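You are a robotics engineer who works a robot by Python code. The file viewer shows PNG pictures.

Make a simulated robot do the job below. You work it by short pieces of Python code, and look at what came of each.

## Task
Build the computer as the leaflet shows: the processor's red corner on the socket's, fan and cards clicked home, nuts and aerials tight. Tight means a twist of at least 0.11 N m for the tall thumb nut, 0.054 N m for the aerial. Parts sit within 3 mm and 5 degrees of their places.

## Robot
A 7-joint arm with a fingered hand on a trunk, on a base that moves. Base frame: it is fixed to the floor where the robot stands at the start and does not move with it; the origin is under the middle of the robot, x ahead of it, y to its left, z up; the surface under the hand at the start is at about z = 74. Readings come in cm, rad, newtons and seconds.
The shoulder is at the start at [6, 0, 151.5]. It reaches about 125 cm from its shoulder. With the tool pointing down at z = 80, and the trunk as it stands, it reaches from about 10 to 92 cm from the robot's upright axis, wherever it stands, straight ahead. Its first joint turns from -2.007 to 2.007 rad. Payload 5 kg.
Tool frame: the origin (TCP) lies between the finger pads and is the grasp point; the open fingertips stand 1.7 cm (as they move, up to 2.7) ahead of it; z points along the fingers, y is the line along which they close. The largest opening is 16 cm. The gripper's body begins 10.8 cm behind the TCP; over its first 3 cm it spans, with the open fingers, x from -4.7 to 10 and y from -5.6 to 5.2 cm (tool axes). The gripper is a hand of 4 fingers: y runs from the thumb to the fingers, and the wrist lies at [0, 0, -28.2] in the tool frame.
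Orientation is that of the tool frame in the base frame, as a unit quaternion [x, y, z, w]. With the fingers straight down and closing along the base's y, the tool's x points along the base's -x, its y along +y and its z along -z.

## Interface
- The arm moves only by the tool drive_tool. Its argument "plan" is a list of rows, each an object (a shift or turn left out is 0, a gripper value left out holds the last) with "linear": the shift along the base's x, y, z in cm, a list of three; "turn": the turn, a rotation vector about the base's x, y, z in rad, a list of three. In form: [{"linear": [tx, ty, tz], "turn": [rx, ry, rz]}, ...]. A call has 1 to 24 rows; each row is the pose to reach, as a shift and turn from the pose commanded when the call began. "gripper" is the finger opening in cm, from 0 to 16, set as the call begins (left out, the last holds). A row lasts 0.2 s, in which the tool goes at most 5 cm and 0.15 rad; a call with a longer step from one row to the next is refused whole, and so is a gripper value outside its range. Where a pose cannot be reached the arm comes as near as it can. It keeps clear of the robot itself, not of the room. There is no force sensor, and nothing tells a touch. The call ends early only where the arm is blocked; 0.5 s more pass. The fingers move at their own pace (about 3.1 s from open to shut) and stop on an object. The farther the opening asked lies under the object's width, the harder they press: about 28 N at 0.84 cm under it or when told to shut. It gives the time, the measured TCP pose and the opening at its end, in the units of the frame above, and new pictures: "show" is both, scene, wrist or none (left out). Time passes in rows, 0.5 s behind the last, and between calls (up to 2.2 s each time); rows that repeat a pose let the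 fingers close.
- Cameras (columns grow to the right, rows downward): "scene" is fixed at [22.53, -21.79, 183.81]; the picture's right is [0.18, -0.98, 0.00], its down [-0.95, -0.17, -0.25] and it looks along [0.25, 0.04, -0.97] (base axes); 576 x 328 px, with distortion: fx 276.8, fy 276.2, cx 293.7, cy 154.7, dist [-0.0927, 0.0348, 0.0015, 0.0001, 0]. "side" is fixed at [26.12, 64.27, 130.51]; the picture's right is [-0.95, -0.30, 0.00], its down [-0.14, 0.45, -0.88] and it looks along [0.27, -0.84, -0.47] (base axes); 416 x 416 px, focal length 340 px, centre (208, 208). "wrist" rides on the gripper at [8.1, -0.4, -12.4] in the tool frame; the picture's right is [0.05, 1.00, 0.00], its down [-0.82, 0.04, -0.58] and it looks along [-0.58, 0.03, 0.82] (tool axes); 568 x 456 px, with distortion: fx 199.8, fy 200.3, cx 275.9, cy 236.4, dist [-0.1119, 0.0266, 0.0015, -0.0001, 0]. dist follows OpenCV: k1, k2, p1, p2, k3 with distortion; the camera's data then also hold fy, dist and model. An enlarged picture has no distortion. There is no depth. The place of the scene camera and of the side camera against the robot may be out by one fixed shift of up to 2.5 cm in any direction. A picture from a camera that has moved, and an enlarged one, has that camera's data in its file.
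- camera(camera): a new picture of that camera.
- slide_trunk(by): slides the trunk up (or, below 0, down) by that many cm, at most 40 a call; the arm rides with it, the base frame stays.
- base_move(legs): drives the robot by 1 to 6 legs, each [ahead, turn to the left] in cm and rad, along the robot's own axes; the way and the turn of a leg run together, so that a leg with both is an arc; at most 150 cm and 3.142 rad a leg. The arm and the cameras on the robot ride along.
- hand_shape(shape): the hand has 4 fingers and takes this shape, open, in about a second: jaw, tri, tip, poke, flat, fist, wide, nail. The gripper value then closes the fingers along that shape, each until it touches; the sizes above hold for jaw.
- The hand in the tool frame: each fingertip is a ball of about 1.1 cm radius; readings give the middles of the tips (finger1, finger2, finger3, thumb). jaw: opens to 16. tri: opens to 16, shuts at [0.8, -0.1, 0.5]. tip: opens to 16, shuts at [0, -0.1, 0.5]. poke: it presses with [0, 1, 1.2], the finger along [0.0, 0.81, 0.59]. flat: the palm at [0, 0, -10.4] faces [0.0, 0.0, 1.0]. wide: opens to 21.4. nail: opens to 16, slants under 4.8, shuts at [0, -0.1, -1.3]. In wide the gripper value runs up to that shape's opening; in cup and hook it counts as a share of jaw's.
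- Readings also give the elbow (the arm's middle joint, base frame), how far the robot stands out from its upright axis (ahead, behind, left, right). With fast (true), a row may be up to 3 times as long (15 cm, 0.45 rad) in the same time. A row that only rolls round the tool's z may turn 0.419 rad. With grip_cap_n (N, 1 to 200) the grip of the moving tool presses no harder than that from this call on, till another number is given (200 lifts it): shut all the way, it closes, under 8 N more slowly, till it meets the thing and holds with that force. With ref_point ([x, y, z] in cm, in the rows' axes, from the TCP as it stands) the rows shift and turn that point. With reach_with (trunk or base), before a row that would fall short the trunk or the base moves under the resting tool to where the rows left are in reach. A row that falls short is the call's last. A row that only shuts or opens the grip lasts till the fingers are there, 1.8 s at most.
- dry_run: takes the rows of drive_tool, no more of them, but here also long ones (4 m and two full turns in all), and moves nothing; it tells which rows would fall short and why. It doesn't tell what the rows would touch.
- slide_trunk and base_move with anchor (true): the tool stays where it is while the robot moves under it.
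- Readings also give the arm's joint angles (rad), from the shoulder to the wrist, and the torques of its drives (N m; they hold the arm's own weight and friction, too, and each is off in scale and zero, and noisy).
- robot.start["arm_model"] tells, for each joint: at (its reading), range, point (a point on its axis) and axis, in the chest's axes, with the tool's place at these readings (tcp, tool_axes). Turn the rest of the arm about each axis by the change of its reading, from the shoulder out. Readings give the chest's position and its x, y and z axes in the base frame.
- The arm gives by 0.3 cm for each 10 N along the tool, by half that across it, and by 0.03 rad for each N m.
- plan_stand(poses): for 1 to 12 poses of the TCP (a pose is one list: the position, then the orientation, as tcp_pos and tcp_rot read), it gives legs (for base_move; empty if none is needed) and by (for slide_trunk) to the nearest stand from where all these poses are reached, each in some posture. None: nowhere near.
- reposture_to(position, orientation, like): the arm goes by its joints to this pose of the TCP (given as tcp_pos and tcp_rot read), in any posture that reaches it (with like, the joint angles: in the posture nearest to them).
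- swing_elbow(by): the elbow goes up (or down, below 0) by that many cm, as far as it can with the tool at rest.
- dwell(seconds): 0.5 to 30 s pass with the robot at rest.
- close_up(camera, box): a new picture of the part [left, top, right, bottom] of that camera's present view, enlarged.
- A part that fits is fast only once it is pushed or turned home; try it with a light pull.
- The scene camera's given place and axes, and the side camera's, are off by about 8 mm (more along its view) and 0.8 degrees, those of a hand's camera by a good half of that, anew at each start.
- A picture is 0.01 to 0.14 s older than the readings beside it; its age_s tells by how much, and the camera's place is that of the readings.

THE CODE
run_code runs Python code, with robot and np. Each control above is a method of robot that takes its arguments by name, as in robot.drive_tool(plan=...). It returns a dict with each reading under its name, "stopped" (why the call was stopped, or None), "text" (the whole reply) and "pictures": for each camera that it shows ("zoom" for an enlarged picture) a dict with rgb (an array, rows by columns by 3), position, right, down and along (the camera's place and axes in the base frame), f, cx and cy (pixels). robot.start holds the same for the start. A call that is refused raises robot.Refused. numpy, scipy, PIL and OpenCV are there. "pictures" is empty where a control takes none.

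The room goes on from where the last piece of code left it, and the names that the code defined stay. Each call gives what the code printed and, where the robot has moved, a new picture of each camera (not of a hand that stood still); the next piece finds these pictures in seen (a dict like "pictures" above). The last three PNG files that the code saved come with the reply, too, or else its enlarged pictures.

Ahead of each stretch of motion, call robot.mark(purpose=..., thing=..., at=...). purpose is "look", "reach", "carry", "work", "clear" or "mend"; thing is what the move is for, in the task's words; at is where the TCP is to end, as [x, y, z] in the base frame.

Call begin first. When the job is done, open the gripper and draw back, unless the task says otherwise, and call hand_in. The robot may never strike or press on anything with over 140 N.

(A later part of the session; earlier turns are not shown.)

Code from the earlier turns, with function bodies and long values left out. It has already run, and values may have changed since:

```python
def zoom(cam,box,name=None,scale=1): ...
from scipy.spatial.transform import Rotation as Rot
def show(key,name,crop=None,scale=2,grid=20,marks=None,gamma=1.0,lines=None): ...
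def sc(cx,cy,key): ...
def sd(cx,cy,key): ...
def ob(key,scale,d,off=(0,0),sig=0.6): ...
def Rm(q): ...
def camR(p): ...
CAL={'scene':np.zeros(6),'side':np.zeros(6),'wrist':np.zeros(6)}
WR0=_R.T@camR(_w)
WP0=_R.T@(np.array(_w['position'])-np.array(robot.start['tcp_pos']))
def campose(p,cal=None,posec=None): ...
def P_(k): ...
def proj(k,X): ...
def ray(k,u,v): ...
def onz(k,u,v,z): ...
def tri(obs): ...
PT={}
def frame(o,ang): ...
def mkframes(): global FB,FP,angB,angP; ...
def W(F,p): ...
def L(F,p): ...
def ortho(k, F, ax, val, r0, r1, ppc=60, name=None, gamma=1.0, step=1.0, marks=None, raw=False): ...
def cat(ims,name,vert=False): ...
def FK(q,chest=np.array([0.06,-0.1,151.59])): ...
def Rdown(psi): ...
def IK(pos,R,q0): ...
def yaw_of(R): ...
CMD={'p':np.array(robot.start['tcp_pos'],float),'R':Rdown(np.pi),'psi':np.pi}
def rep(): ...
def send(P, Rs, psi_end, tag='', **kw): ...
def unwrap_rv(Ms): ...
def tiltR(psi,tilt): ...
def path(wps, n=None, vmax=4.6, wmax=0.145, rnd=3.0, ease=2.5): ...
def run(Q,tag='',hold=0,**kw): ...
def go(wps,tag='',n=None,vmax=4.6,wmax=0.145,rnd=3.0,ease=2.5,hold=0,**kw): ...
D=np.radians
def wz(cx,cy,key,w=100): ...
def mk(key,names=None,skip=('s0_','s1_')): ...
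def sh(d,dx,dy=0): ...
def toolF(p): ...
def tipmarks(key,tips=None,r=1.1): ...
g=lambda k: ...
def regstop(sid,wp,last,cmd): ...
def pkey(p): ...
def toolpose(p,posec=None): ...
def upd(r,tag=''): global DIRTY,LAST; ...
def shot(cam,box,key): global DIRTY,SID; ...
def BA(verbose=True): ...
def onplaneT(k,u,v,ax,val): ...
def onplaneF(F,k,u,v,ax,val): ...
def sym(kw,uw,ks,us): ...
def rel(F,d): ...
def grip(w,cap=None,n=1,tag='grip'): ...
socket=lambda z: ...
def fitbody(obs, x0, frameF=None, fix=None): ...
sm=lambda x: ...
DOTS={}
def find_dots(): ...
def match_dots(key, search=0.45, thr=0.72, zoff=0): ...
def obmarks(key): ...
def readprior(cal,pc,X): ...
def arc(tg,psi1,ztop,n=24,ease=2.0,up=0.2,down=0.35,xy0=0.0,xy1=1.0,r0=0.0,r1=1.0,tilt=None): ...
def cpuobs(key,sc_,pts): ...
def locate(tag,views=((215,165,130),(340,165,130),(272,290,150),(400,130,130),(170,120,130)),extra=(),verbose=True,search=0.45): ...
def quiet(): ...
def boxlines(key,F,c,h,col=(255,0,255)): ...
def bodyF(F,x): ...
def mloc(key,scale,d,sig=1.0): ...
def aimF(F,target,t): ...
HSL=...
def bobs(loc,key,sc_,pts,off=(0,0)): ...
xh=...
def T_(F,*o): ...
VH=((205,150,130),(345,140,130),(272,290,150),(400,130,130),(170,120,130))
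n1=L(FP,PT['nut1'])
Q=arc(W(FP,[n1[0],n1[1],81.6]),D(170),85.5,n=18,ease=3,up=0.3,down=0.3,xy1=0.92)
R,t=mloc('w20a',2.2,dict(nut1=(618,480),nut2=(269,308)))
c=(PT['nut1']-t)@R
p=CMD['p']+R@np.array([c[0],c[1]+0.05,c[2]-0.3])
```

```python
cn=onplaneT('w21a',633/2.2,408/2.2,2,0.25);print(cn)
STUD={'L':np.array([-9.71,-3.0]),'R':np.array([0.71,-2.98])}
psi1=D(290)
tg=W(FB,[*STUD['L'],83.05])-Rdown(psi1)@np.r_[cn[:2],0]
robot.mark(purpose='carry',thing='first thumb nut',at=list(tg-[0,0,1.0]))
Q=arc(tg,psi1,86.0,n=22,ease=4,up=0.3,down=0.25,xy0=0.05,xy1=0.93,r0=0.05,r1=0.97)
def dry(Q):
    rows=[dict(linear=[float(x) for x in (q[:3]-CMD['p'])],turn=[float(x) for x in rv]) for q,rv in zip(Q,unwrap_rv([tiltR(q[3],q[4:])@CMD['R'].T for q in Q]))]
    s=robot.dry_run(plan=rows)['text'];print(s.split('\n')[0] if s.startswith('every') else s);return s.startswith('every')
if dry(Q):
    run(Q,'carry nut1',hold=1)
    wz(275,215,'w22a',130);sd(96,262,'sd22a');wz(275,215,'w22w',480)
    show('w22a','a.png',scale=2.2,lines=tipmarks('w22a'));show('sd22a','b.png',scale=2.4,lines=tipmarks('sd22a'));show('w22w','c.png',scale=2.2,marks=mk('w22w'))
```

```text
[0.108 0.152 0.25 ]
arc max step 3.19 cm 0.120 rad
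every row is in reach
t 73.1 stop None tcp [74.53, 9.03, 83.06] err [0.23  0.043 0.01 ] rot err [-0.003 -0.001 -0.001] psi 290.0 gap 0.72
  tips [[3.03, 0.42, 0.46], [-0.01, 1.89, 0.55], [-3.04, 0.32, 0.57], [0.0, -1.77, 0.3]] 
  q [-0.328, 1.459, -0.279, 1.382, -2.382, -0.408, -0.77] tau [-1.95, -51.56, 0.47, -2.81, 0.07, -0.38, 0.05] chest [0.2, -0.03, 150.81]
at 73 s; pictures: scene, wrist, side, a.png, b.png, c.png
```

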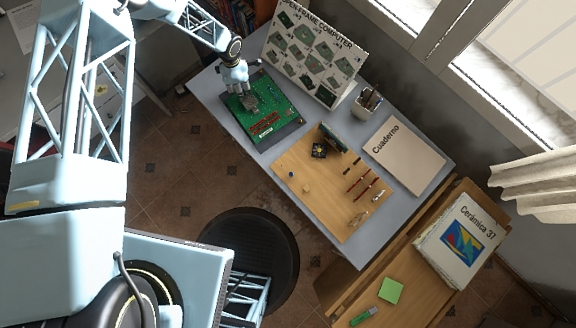

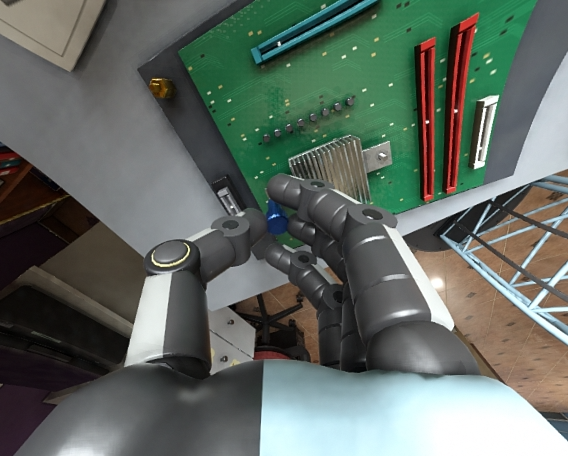

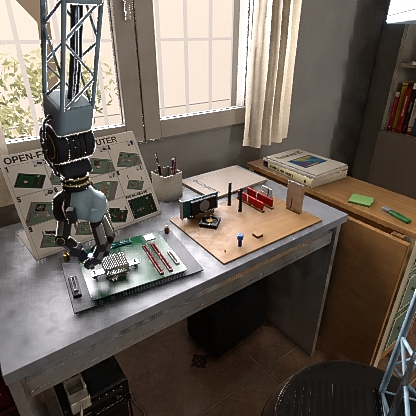

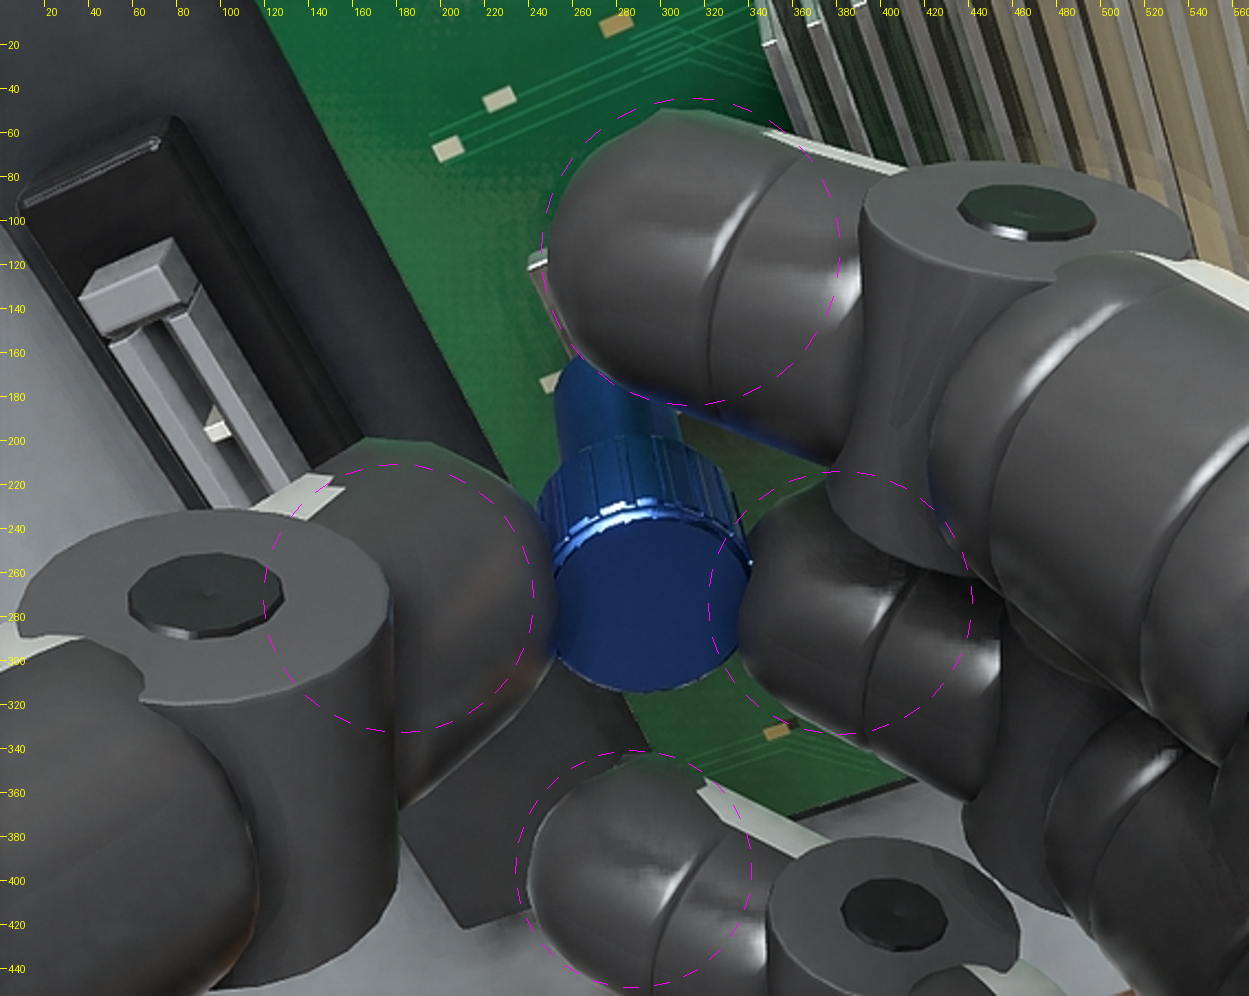

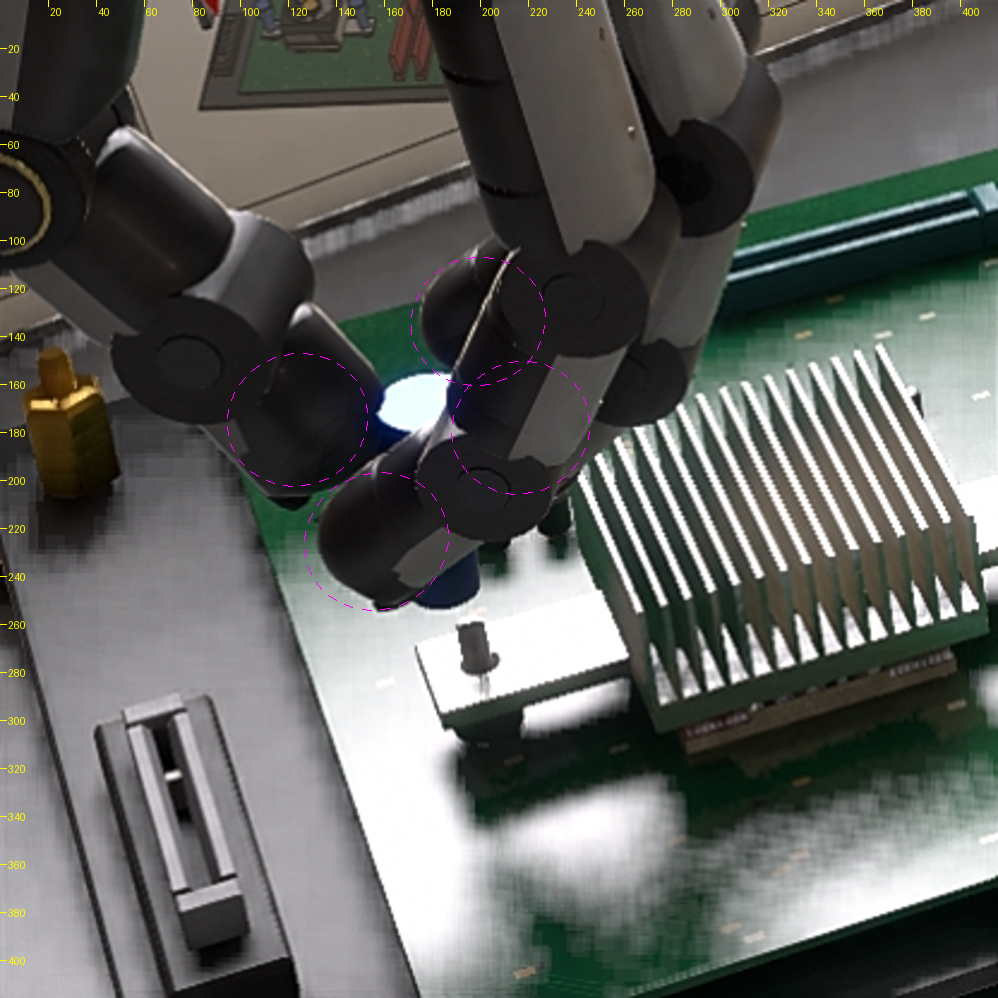

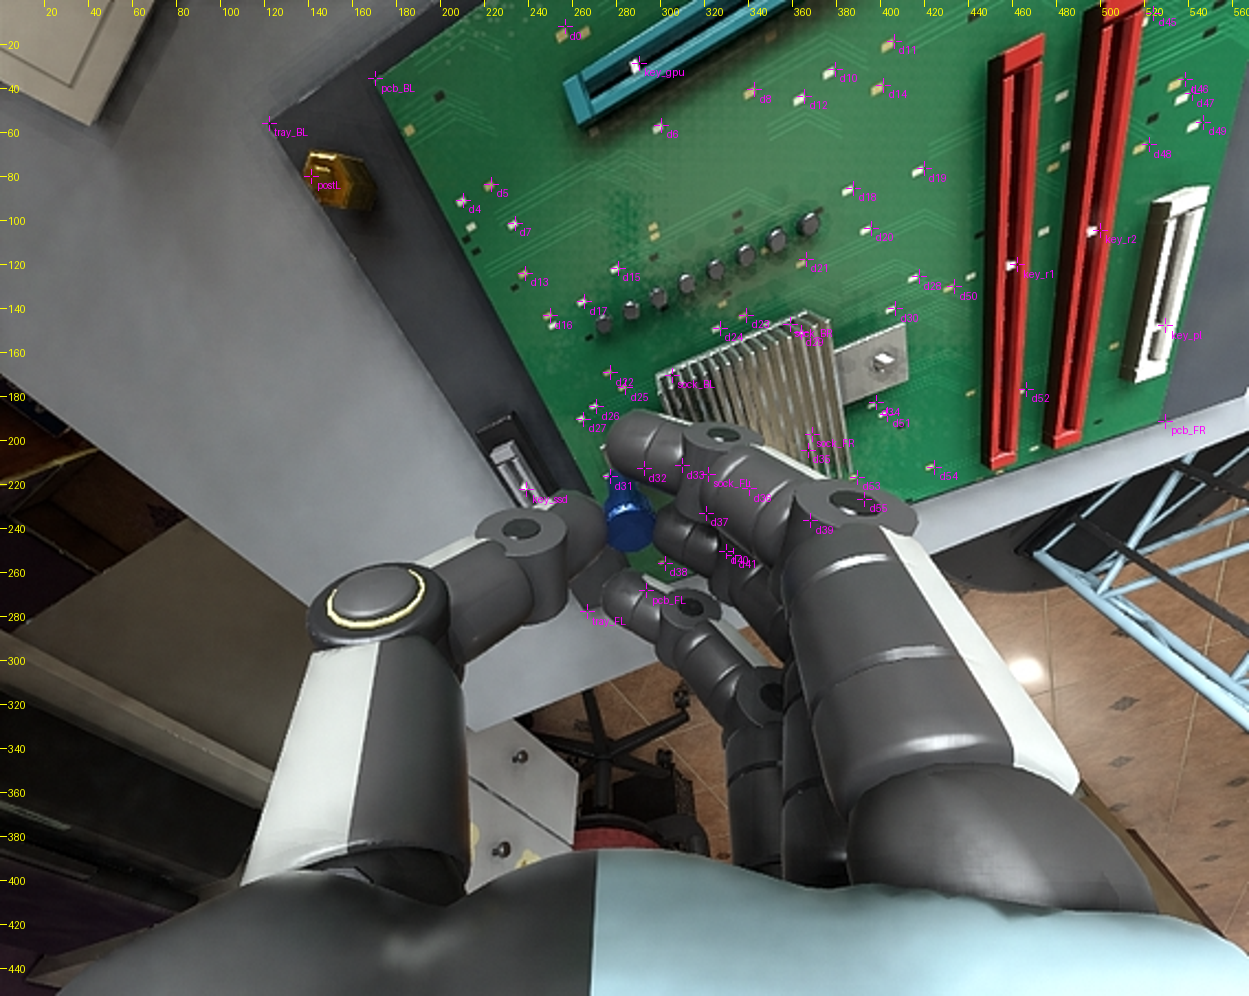

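```python
VN=((230,110,150),(340,80,150),(400,130,150),(450,60,150),(290,130,100))
R,t=locate('w22',views=VN)
sc(243,92,'sc22a');wz(277,212,'w22b',80)
def cyl_lines(key,c0,c1,r,col=(255,0,255),n=24):
    ax=(c1-c0)/np.linalg.norm(c1-c0);e1=np.cross(ax,[1,0.2,0]);e1/=np.linalg.norm(e1);e2=np.cross(ax,e1);ls=[]
    for c in(c0,c1):
        P=[proj(key,c+r*(e1*np.cos(x)+e2*np.sin(x))) for x in np.linspace(0,2*np.pi,2*n+1)];ls+=[(P[i],P[i+1],col) for i in range(0,2*n,2)]
    tc=campose(P_(key))[1];s=np.cross(ax,(c0+c1)/2-tc);s/=np.linalg.norm(s)
    ls+=[(proj(key,c0+k*r*s),proj(key,c1+k*r*s),col) for k in(-1,1)]
    return ls
def nutlines(key,top,bot):
    ax=(bot-top)/np.linalg.norm(bot-top);return cyl_lines(key,top,top+1.3*ax,0.92)+cyl_lines(key,top+1.3*ax,top+3.9*ax,0.58,(0,255,255))
top=t+R@onplaneT('w22a',648/2.2,604/2.2,2,0.25);print('top',(top-t)@R,L(FB,top),T_(FB,('w22a',648,604,2.2),('sd22a',432,402,2.4)))
bot=t+R@np.array([0.1,0.0,4.15])
cat([show('w22b',None,scale=2,lines=nutlines('w22b',top,bot)),show('sd22a',None,crop=(130,130,240,300),scale=5.3,lines=nutlines('sd22a',top,bot))],'a.png')
show('sc22a','b.png',crop=(200,80,400,260),scale=5,gamma=0.7,lines=nutlines('sc22a',top,bot))
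show('sd0e','c.png',crop=(80,220,250,370),scale=5,lines=nutlines('sd0e',PT['nut1'],PT['nut1']-[0,0,3.9])+nutlines('sd0e',PT['nut2'],PT['nut2']-[0,0,3.9]))
```

```text
Traceback (most recent call last):
  File "code53", line 3, in <module>
    R,t=locate('w22',views=VN)
        ~~~~~~^^^^^^^^^^^^^^^^
  File "code39", line 4, in locate
    for i,(cx,cy,w) in enumerate(views): wz(cx,cy,f'{tag}_{i}',w);ks.append(f'{tag}_{i}')
                                         ~~^^^^^^^^^^^^^^^^^^^^^^
  File "code18", line 3, in wz
    h=w*456/568; return shot('wrist',[cx-w/2,cy-h/2,cx+w/2,cy+h/2],key)
                        ~~~~^^^^^^^^^^^^^^^^^^^^^^^^^^^^^^^^^^^^^^^^^^^
  File "code22", line 24, in shot
    r=robot.close_up(camera=cam,box=[float(b) for b in box])
Refused: -0.21126760563380031 is not a number from 0 to 456
at 73 s; pictures: 201_zoom.png, 202_zoom.png, 203_zoom.png
```

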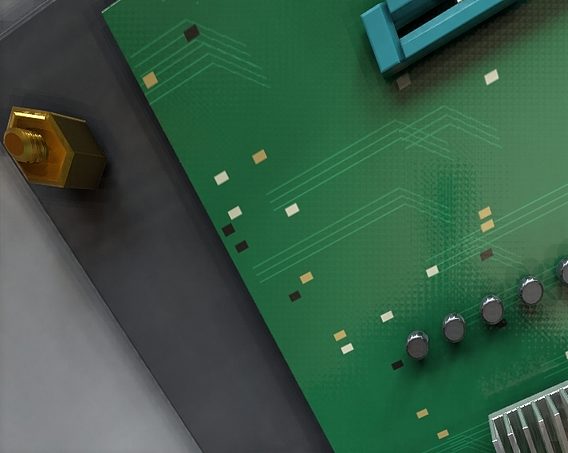

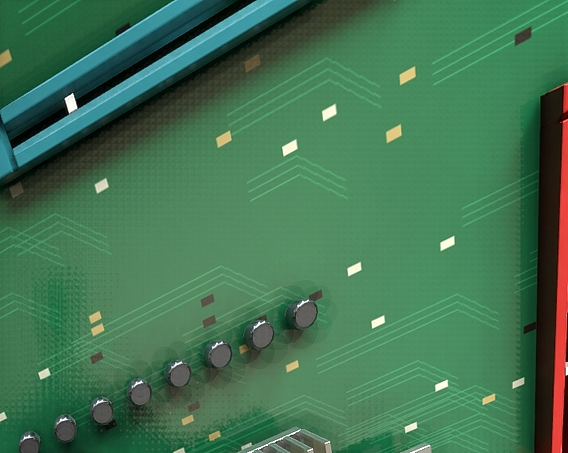

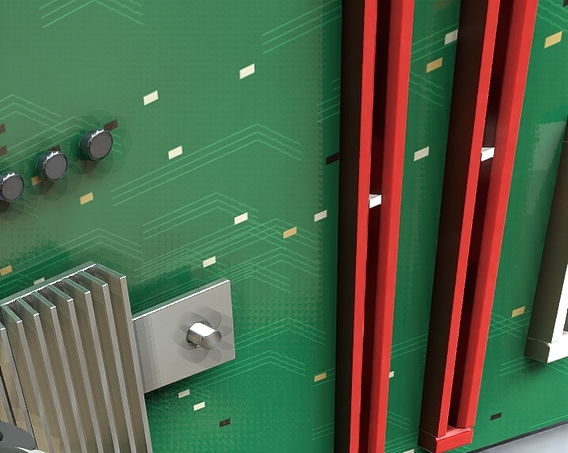

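```python
def wz(cx,cy,key,w=100):
    h=w*456/568;cx=np.clip(cx,w/2+0.01,568-w/2-0.01);cy=np.clip(cy,h/2+0.01,456-h/2-0.01); return shot('wrist',[cx-w/2,cy-h/2,cx+w/2,cy+h/2],key)
def wfull(X,R=None,t=None):
    # pixel in the full wrist picture of world points X
    if R is None: R,t=CMD['R'],CMD['p']
    c=CAL['wrist'];Rc=R@WR0@Rot.from_rotvec(c[3:]).as_matrix();tc=t+R@(WP0+c[:3]);y=(np.atleast_2d(X)-tc)@Rc
    x=y[:,:2]/y[:,2:];r2=(x**2).sum(1,keepdims=True);x=x*(1-0.1119*r2+0.0266*r2*r2)
    uv=x*[199.8,200.3]+[275.9,236.4];uv[(y[:,2]<1)|(r2[:,0]>3)]=-999;return uv
def autoviews(nmax=6,w=150):
    uv=wfull(np.array([PT[n] for n in DOTS]));uv=uv[(uv[:,0]>8)&(uv[:,0]<560)&(uv[:,1]>8)&(uv[:,1]<350)];V=[]
    C=np.array([(x,y) for x in range(76,494,15) for y in range(61,330,15)])
    while len(uv) and len(V)<nmax:
        ins=(np.abs(C[:,None,0]-uv[None,:,0])<w/2-8)&(np.abs(C[:,None,1]-uv[None,:,1])<w*0.4-8);i=ins.sum(1).argmax()
        if ins[i].sum()<2: break
        V.append((C[i,0],C[i,1],w));uv=uv[~ins[i]]
    return V
def loc(tag,**k): return locate(tag,views=autoviews(),**k)
R,t=loc('w22')
sc(243,92,'sc22a');wz(277,212,'w22b',80)
def cyl_lines(key,c0,c1,r,col=(255,0,255),n=24):
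    ax=(c1-c0)/np.linalg.norm(c1-c0);e1=np.cross(ax,[1,0.2,0]);e1/=np.linalg.norm(e1);e2=np.cross(ax,e1);ls=[]
    for c in(c0,c1):
        P=[proj(key,c+r*(e1*np.cos(x)+e2*np.sin(x))) for x in np.linspace(0,2*np.pi,2*n+1)];ls+=[(P[i],P[i+1],col) for i in range(0,2*n,2)]
    tc=campose(P_(key))[1];s=np.cross(ax,(c0+c1)/2-tc);s/=np.linalg.norm(s)
    ls+=[(proj(key,c0+k*r*s),proj(key,c1+k*r*s),col) for k in(-1,1)]
    return ls
def nutlines(key,top,bot):
    ax=(bot-top)/np.linalg.norm(bot-top);return cyl_lines(key,top,top+1.3*ax,0.92)+cyl_lines(key,top+1.3*ax,top+3.9*ax,0.58,(0,255,255))
top=t+R@onplaneT('w22a',648/2.2,604/2.2,2,0.25);print('top',(top-t)@R,L(FB,top),T_(FB,('w22a',648,604,2.2),('sd22a',432,402,2.4)))
bot=t+R@np.array([0.1,0.0,4.15])
cat([show('w22b',None,scale=2,lines=nutlines('w22b',top,bot)),show('sd22a',None,crop=(130,130,240,300),scale=5.3,lines=nutlines('sd22a',top,bot))],'a.png')
show('sc22a','b.png',crop=(200,80,400,260),scale=5,gamma=0.7,lines=nutlines('sc22a',top,bot))
show('sd0e','c.png',crop=(80,220,250,370),scale=5,lines=nutlines('sd0e',PT['nut1'],PT['nut1']-[0,0,3.9])+nutlines('sd0e',PT['nut2'],PT['nut2']-[0,0,3.9]))
```

```text
locate 57 dots rms 0.94 B: [-9.945 -2.997 83.098] true-cmd [-0.051  0.033  0.048] rot(B axes, mrad) [ 3.4 -0.4  1.1] corr [-0.109 -0.085  0.126 -0.001 -0.001  0.002]
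top [0.091 0.273 0.25 ] [-9.66  -3.035 82.848] [-9.638 -3.026 82.866]
at 73 s; pictures: a.png, b.png, c.png
```

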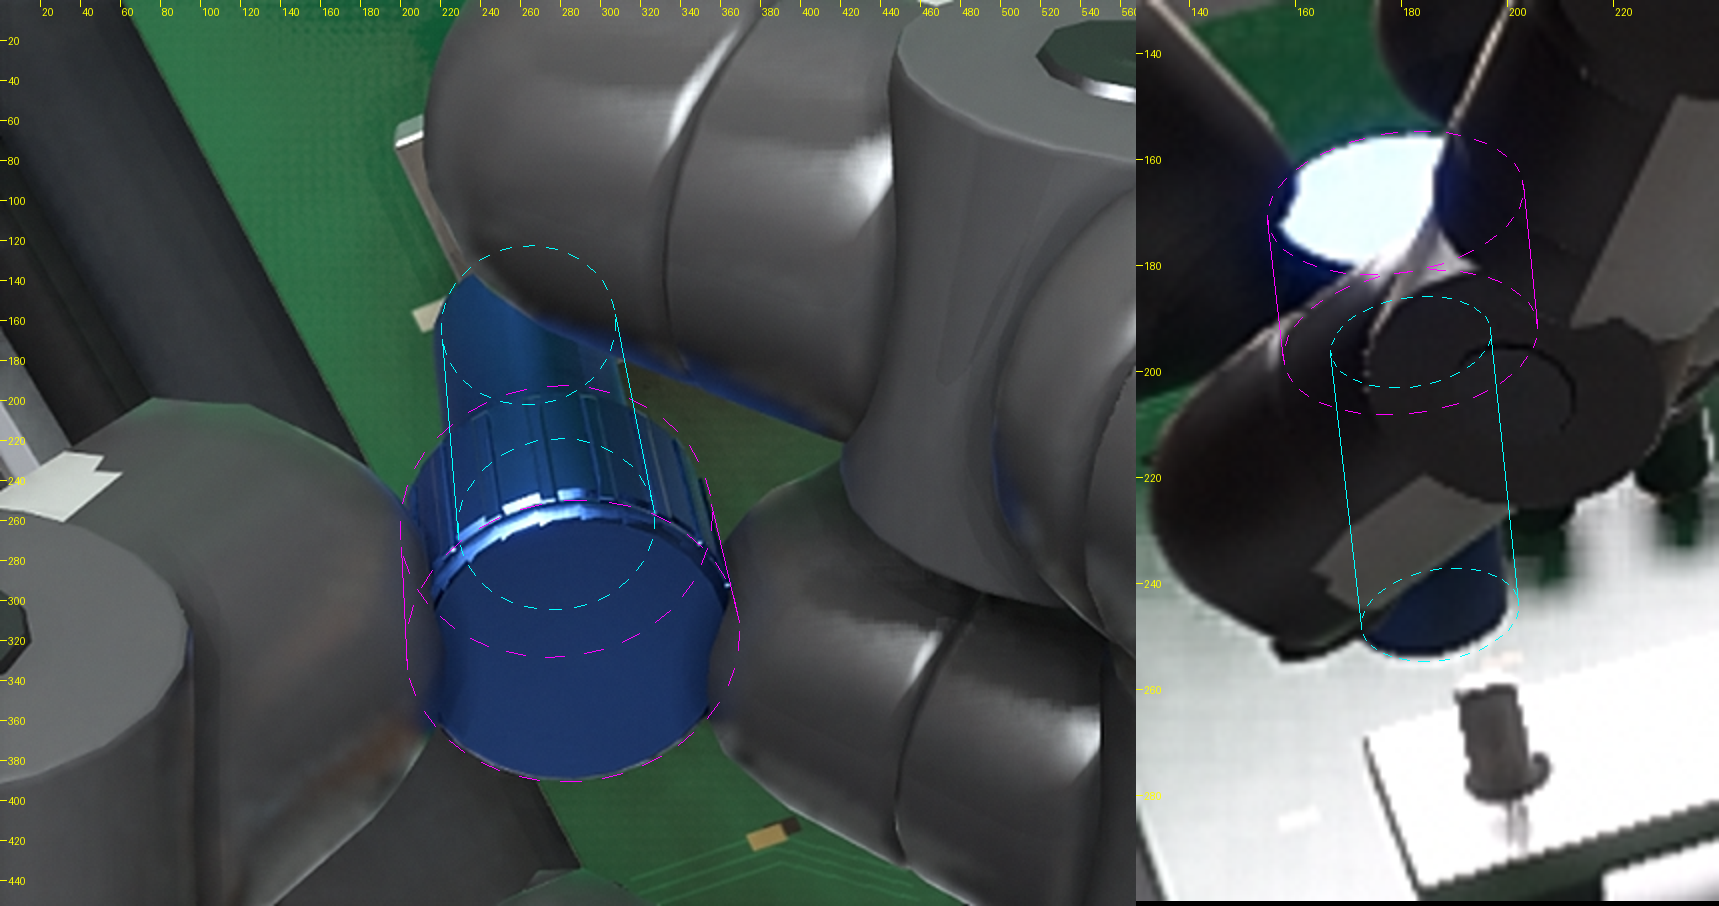

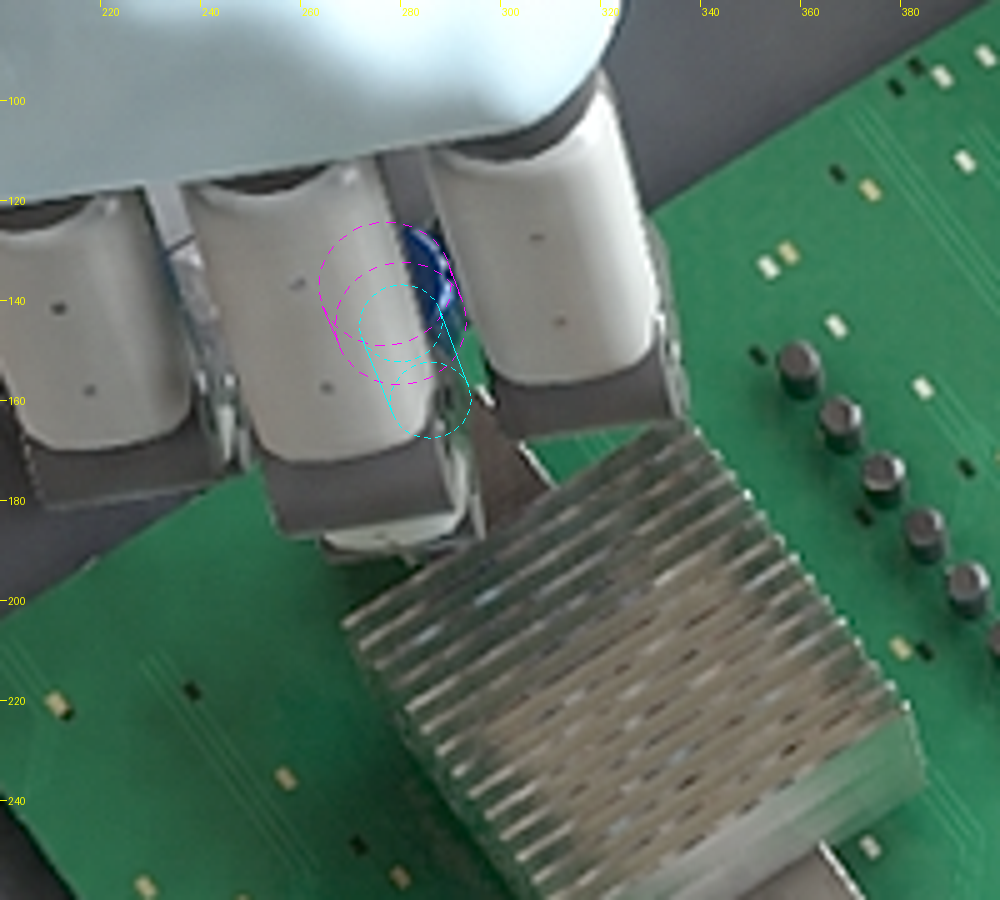

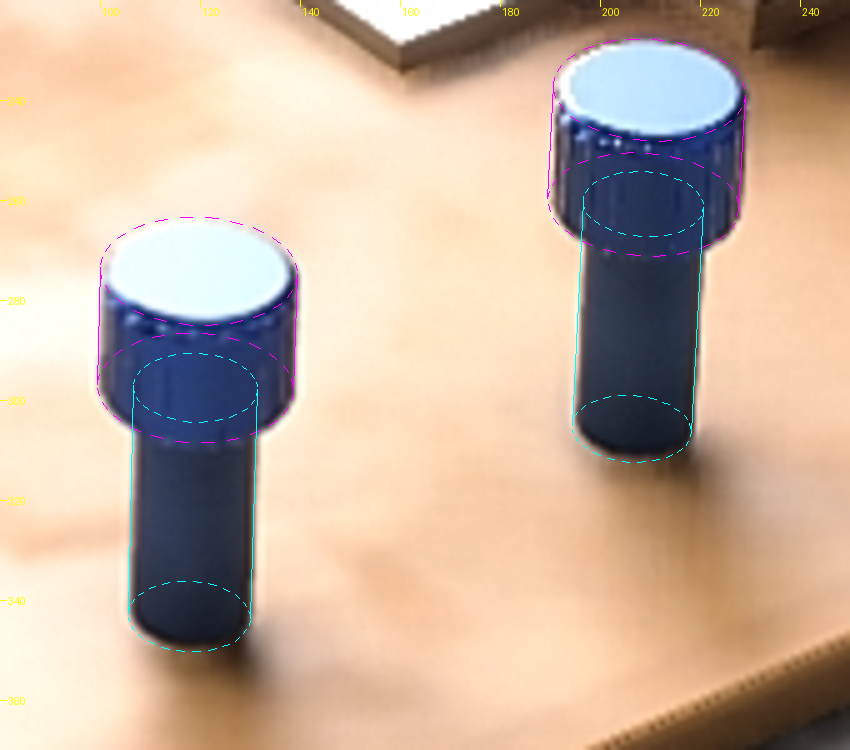

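```python
nb=np.array([0.1,-0.06,4.15]);nt=np.array([0.091,0.273,0.25])
tilt=np.array([-0.085,0,0])
off=t-CMD['p']
tg=W(FB,[*STUD['L'],78.42])-tiltR(CMD['psi'],tilt)@nb-off*0.7
go([(tg,None,tilt)],'nut1 over stud',n=4,hold=1)
R,t=loc('w23')
top=t+R@nt;bot=t+R@nb;print('nut top',L(FB,top),'bottom',L(FB,bot))
wz(277,212,'w23b',80);sd(96,262,'sd23a')
def studlines(key,s,z0=77.4,z1=78.27,r=0.25): return cyl_lines(key,W(FB,[*s,z0]),W(FB,[*s,z1]),r,(255,255,0),8)
cat([show('w23b',None,scale=2,lines=nutlines('w23b',top,bot)),show('sd23a',None,crop=(130,130,240,300),scale=5.3,lines=nutlines('sd23a',top,bot)+studlines('sd23a',STUD['L']))],'a.png')
```

```text
4 rows
t 74.2 stop None tcp [74.4, 9.04, 82.64] err [0.006 0.022 0.113] rot err [-0.004 -0.001  0.001] psi 290.0 gap 0.72
  tips [[3.03, 0.42, 0.46], [-0.01, 1.89, 0.55], [-3.04, 0.32, 0.57], [0.0, -1.77, 0.3]] 
  q [-0.374, 1.508, -0.36, 1.293, -2.416, -0.553, -0.675] tau [-1.87, -51.19, -1.75, -3.27, -0.19, -0.23, -0.2] chest [0.16, -0.04, 150.81]
locate 53 dots rms 0.87 B: [-9.938 -2.921 82.599] true-cmd [0.043 0.062 0.072] rot(B axes, mrad) [ 5.6  2.  -0.3] corr [-0.1    0.011  0.015  0.    -0.003  0.001]
nut top [-9.636 -2.968 82.372] bottom [-9.64  -2.938 78.458]
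at 74 s; pictures: scene, wrist, side, a.png
```

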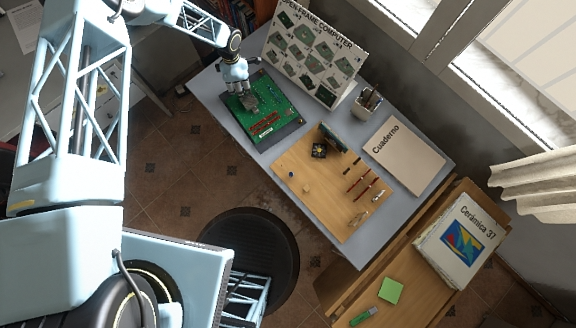

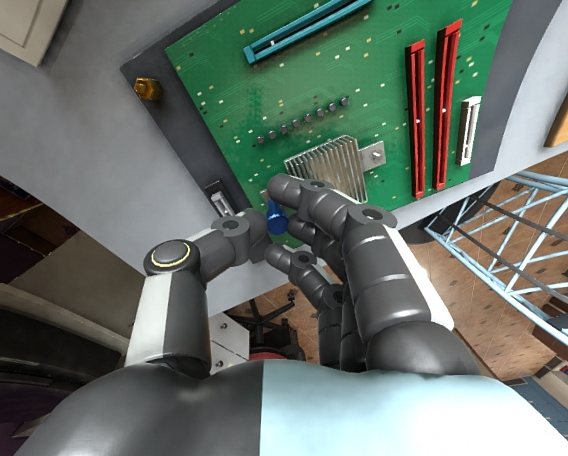

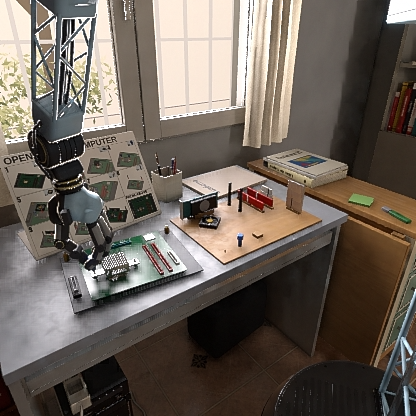

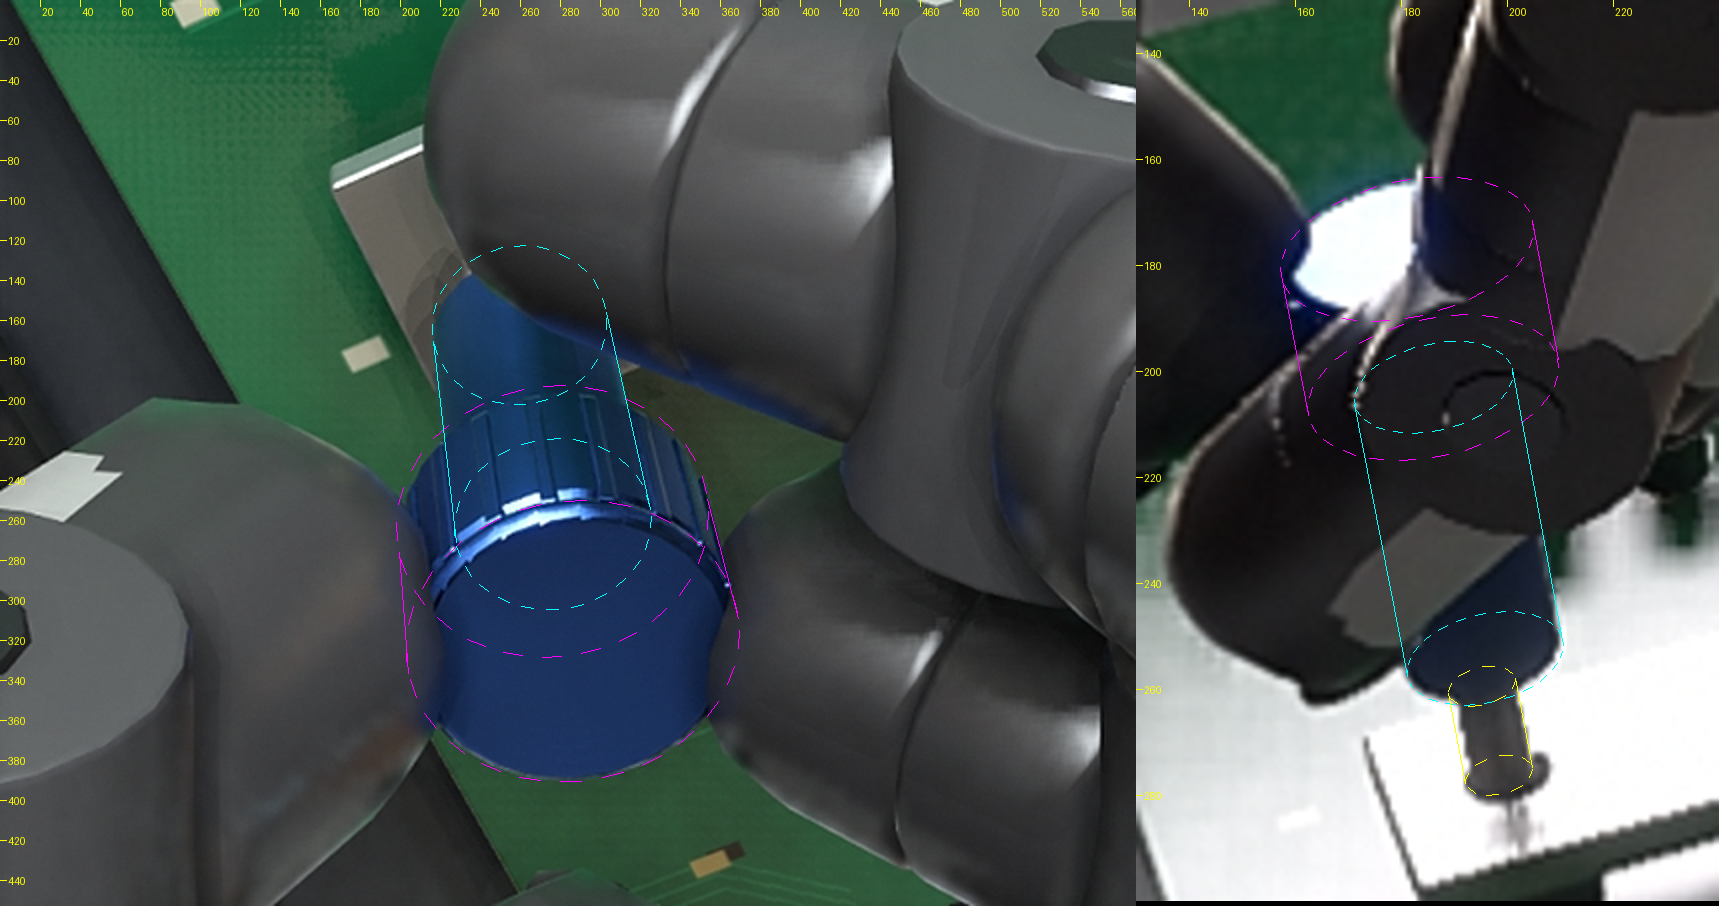

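```python
go([(rel(FB,[-0.04,-0.06,-0.12]),None),(rel(FB,[-0.04,-0.06,-0.6]),None)],'nut1 on stud',n=4,hold=1,rnd=0.05)
def nutcheck(tag,s,sdc=(96,262),crop=(130,130,240,300)):
    R,t=loc('w'+tag)
    top=t+R@nt;bot=t+R@nb;print('nut top',L(FB,top),'bottom',L(FB,bot))
    wz(277,212,f'w{tag}b',80);sd(*sdc,f'sd{tag}a')
    cat([show(f'w{tag}b',None,scale=2,lines=nutlines(f'w{tag}b',top,bot)),show(f'sd{tag}a',None,crop=crop,scale=5.3,lines=nutlines(f'sd{tag}a',top,bot)+studlines(f'sd{tag}a',s))],'a.png')
    return R,t
R,t=nutcheck('24',STUD['L'])
```

```text
4 rows
t 75.4 stop None tcp [74.5, 9.16, 82.12] err [0.122 0.072 0.193] rot err [-0.001 -0.    -0.002] psi 290.0 gap 0.72
  tips [[3.03, 0.42, 0.46], [-0.01, 1.89, 0.55], [-3.04, 0.32, 0.57], [0.0, -1.77, 0.3]] 
  q [-0.375, 1.52, -0.36, 1.281, -2.414, -0.555, -0.672] tau [-0.05, -51.62, -1.24, -3.67, -0.14, -0.05, 0.04] chest [0.17, -0.04, 150.81]
locate 56 dots rms 0.70 B: [-10.024  -3.002  82.018] true-cmd [-0.003  0.041  0.092] rot(B axes, mrad) [ 3.3  1.1 -0.5] corr [-0.132 -0.098 -0.034 -0.    -0.     0.002]
nut top [-9.721 -3.049 81.792] bottom [-9.722 -3.028 77.878]
at 75 s; pictures: scene, wrist, side, a.png
```

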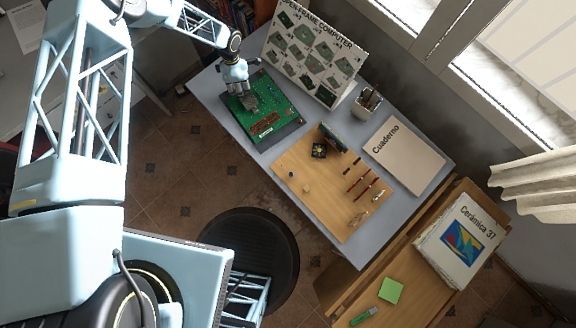

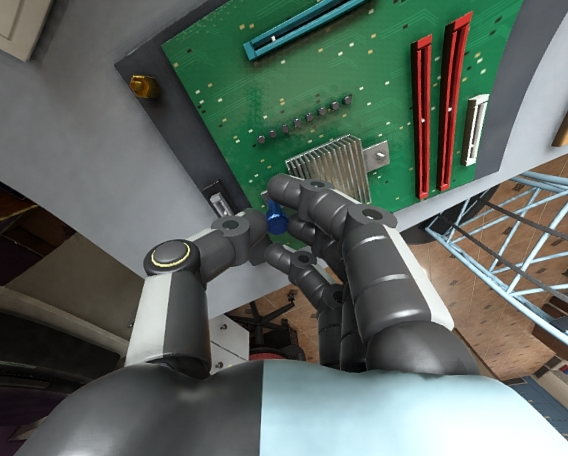

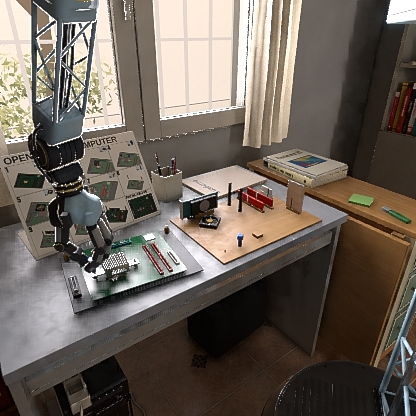

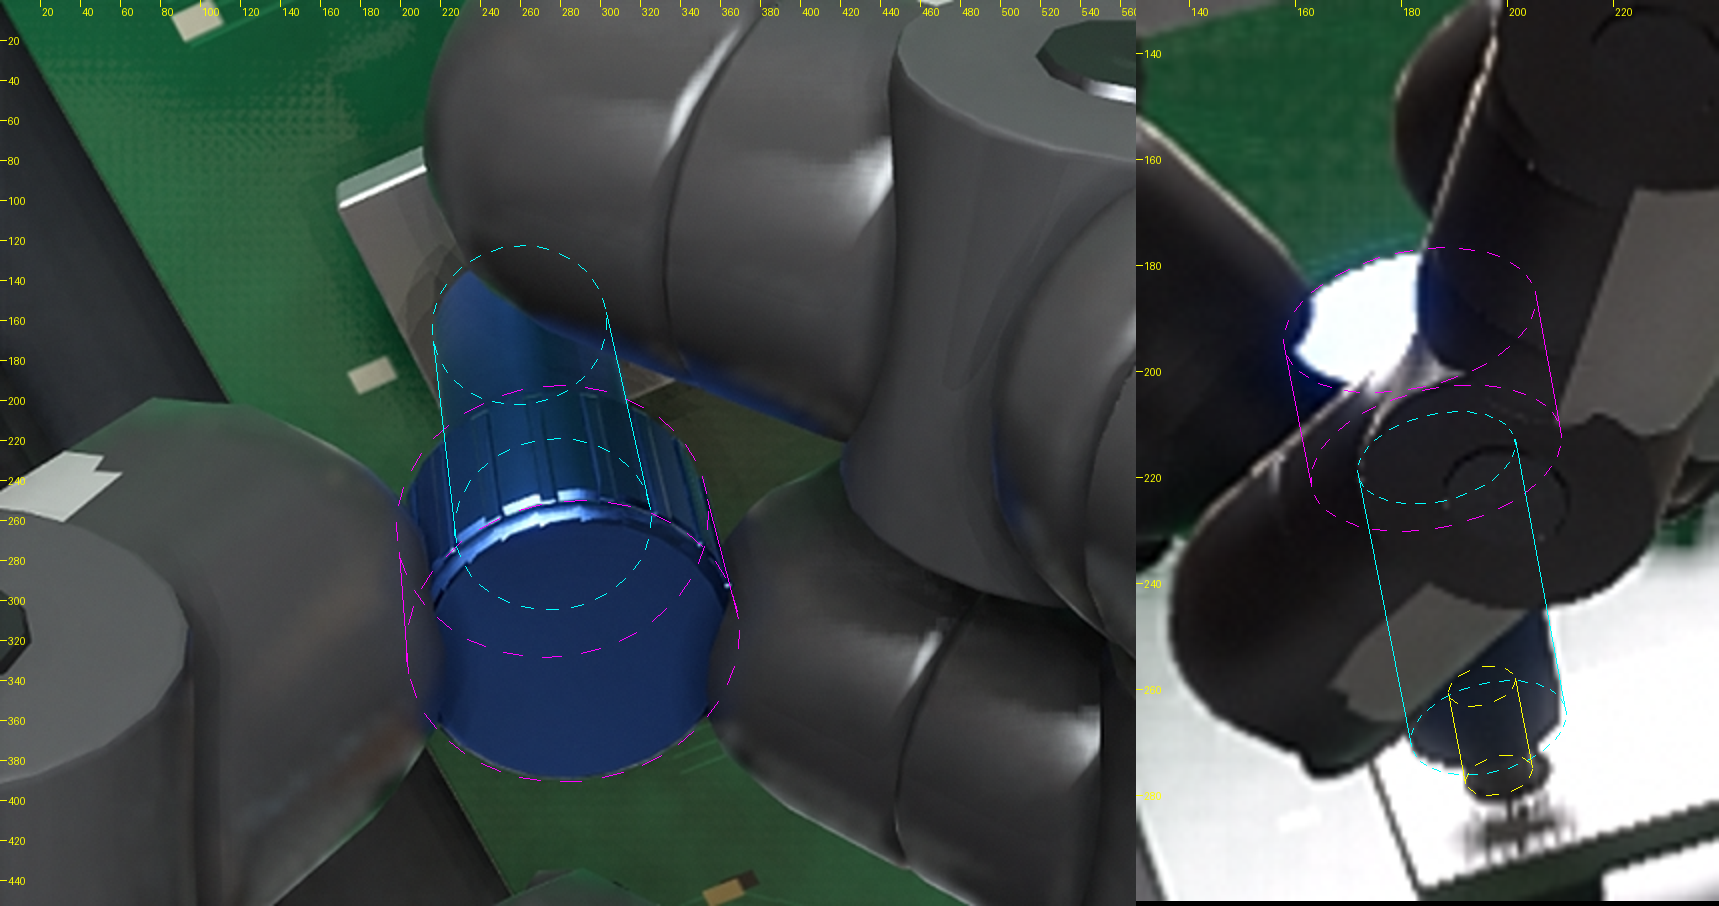

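```python
go([(rel(FB,[0.01,0.02,-0.3]),None)],'nut1 press',n=2,hold=1)
R,t=nutcheck('25',STUD['L'])
```

```text
2 rows
t 76.1 stop None tcp [74.46, 9.05, 81.71] err [ 0.074 -0.017  0.083] rot err [-0.002 -0.002 -0.002] psi 290.0 gap 0.73
  tips [[3.03, 0.42, 0.46], [-0.01, 1.89, 0.55], [-3.04, 0.32, 0.57], [0.0, -1.77, 0.3]] 
  q [-0.374, 1.525, -0.361, 1.274, -2.412, -0.555, -0.672] tau [-1.16, -50.66, -0.28, -2.62, 0.06, -0.03, -0.14] chest [0.06, -0.02, 150.97]
locate 50 dots rms 0.63 B: [-10.001  -2.947  81.741] true-cmd [0.01  0.076 0.115] rot(B axes, mrad) [ 3.8  1.  -0.6] corr [ 0.013 -0.074 -0.14  -0.    -0.001  0.002]
nut top [-9.698 -2.995 81.515] bottom [-9.698 -2.972 77.601]
at 76 s; pictures: scene, wrist, side, a.png
```

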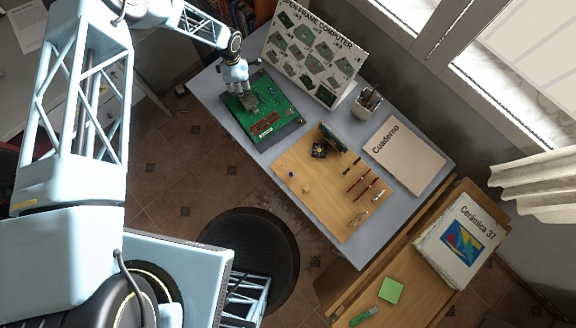

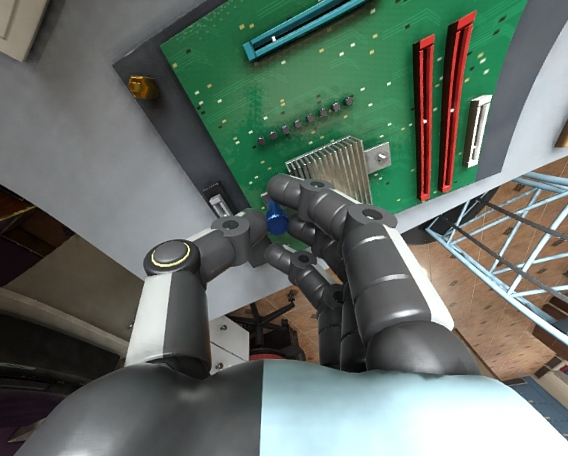

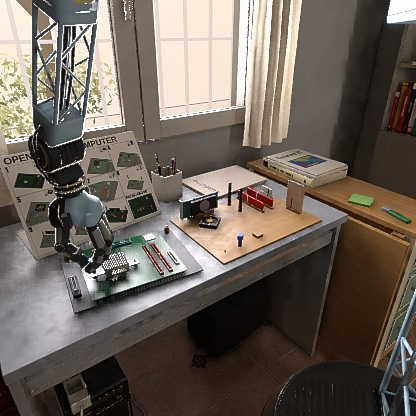

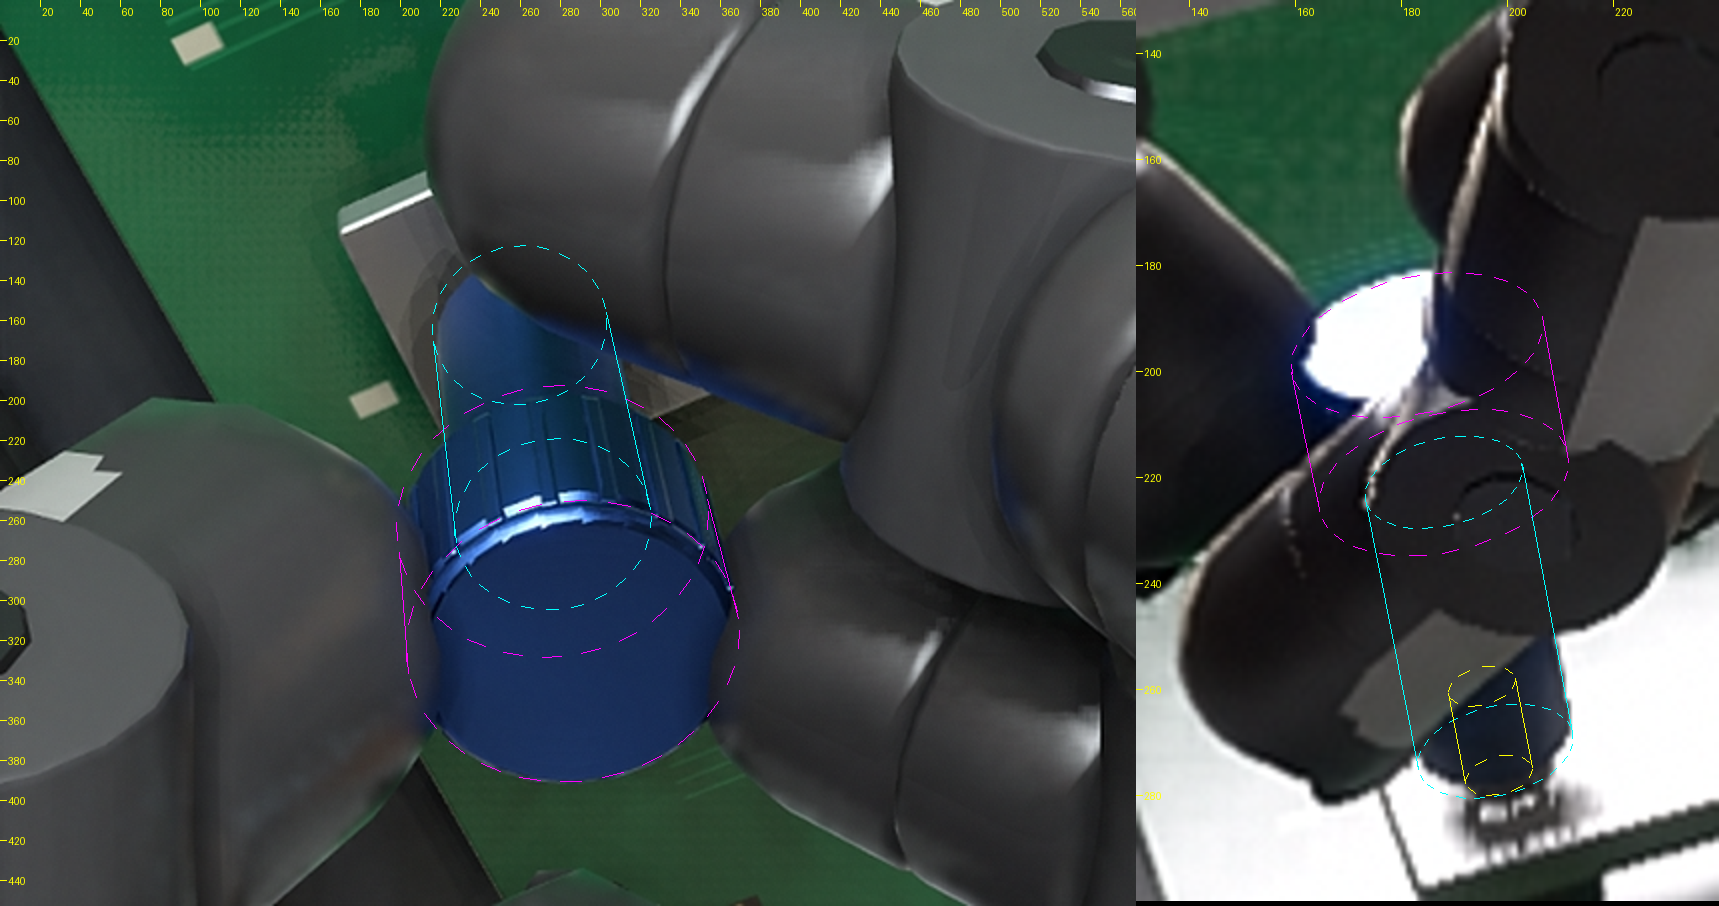

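```python
robot.mark(purpose='work',thing='first thumb nut',at=list(CMD['p']))
def screw_rows(dpsi,n,cpin,dz=0.0,tilt1=None,tfrac=(0.15,0.55),ease=2.0,dxy=(0,0,0)):
    # turn about the vertical through the tool point cpin
    R0=tiltR(CMD['psi'],CMD['tilt']);C=CMD['p']+R0@cpin;t0=CMD['tilt'];t1=t0 if tilt1 is None else np.array(tilt1,float)
    v=np.minimum(1,np.minimum(np.arange(n)+1,n-np.arange(n))/ease);s=np.cumsum(v)/v.sum();Q=[]
    for si in s:
        ps=CMD['psi']+dpsi*si;tl=t0+(t1-t0)*sm((si-tfrac[0])/(tfrac[1]-tfrac[0]))
        Q.append(np.r_[C+[0,0,dz*si]+np.array(dxy)*si-tiltR(ps,tl)@cpin,ps,tl])
    return np.array(Q)
cpin=np.array([0.09,0.25,0.45])
Q=screw_rows(D(-190),24,cpin,dz=-0.06,tilt1=[0,0,0])
if dry(Q):
    run(Q,'screw nut1 a')
    R,t=loc('w26');wz(277,212,'w26b',80);sd(96,262,'sd26a')
    top=W(FB,[*STUD['L'],81.5]);bot=W(FB,[*STUD['L'],77.6]);print('nut top in tool',(top-t)@R)
    cat([show('w26b',None,scale=2,lines=nutlines('w26b',top,bot)),show('sd26a',None,crop=(130,130,240,300),scale=5.3,lines=nutlines('sd26a',top,bot))],'a.png')
    show('sd26a','b.png',scale=2.4)
```

```text
every row is in reach
t 81.3 stop None tcp [74.12, 8.74, 81.68] err [ 0.204 -0.012  0.091] rot err [ 0.003 -0.005 -0.009] psi 100.0 gap 0.56
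  tips [[3.06, 0.37, 0.51], [-0.06, 1.96, 0.75], [-3.04, 0.32, 0.57], [-0.05, -1.86, 0.29]] 
  q [-0.59, 1.625, -0.682, 1.368, -1.724, -0.688, 2.241] tau [-2.72, -47.72, -4.07, 1.76, -0.13, -0.88, 0.0] chest [0.13, -0.08, 151.13]
locate 32 dots rms 0.93 B: [-9.469 -3.129 81.746] true-cmd [-0.01   0.015  0.157] rot(B axes, mrad) [1.8 4.8 0.7] corr [ 0.088  0.074 -0.063  0.     0.001  0.008]
nut top in tool [0.038 0.27  0.247]
at 81 s; pictures: scene, wrist, side, a.png, b.png
```

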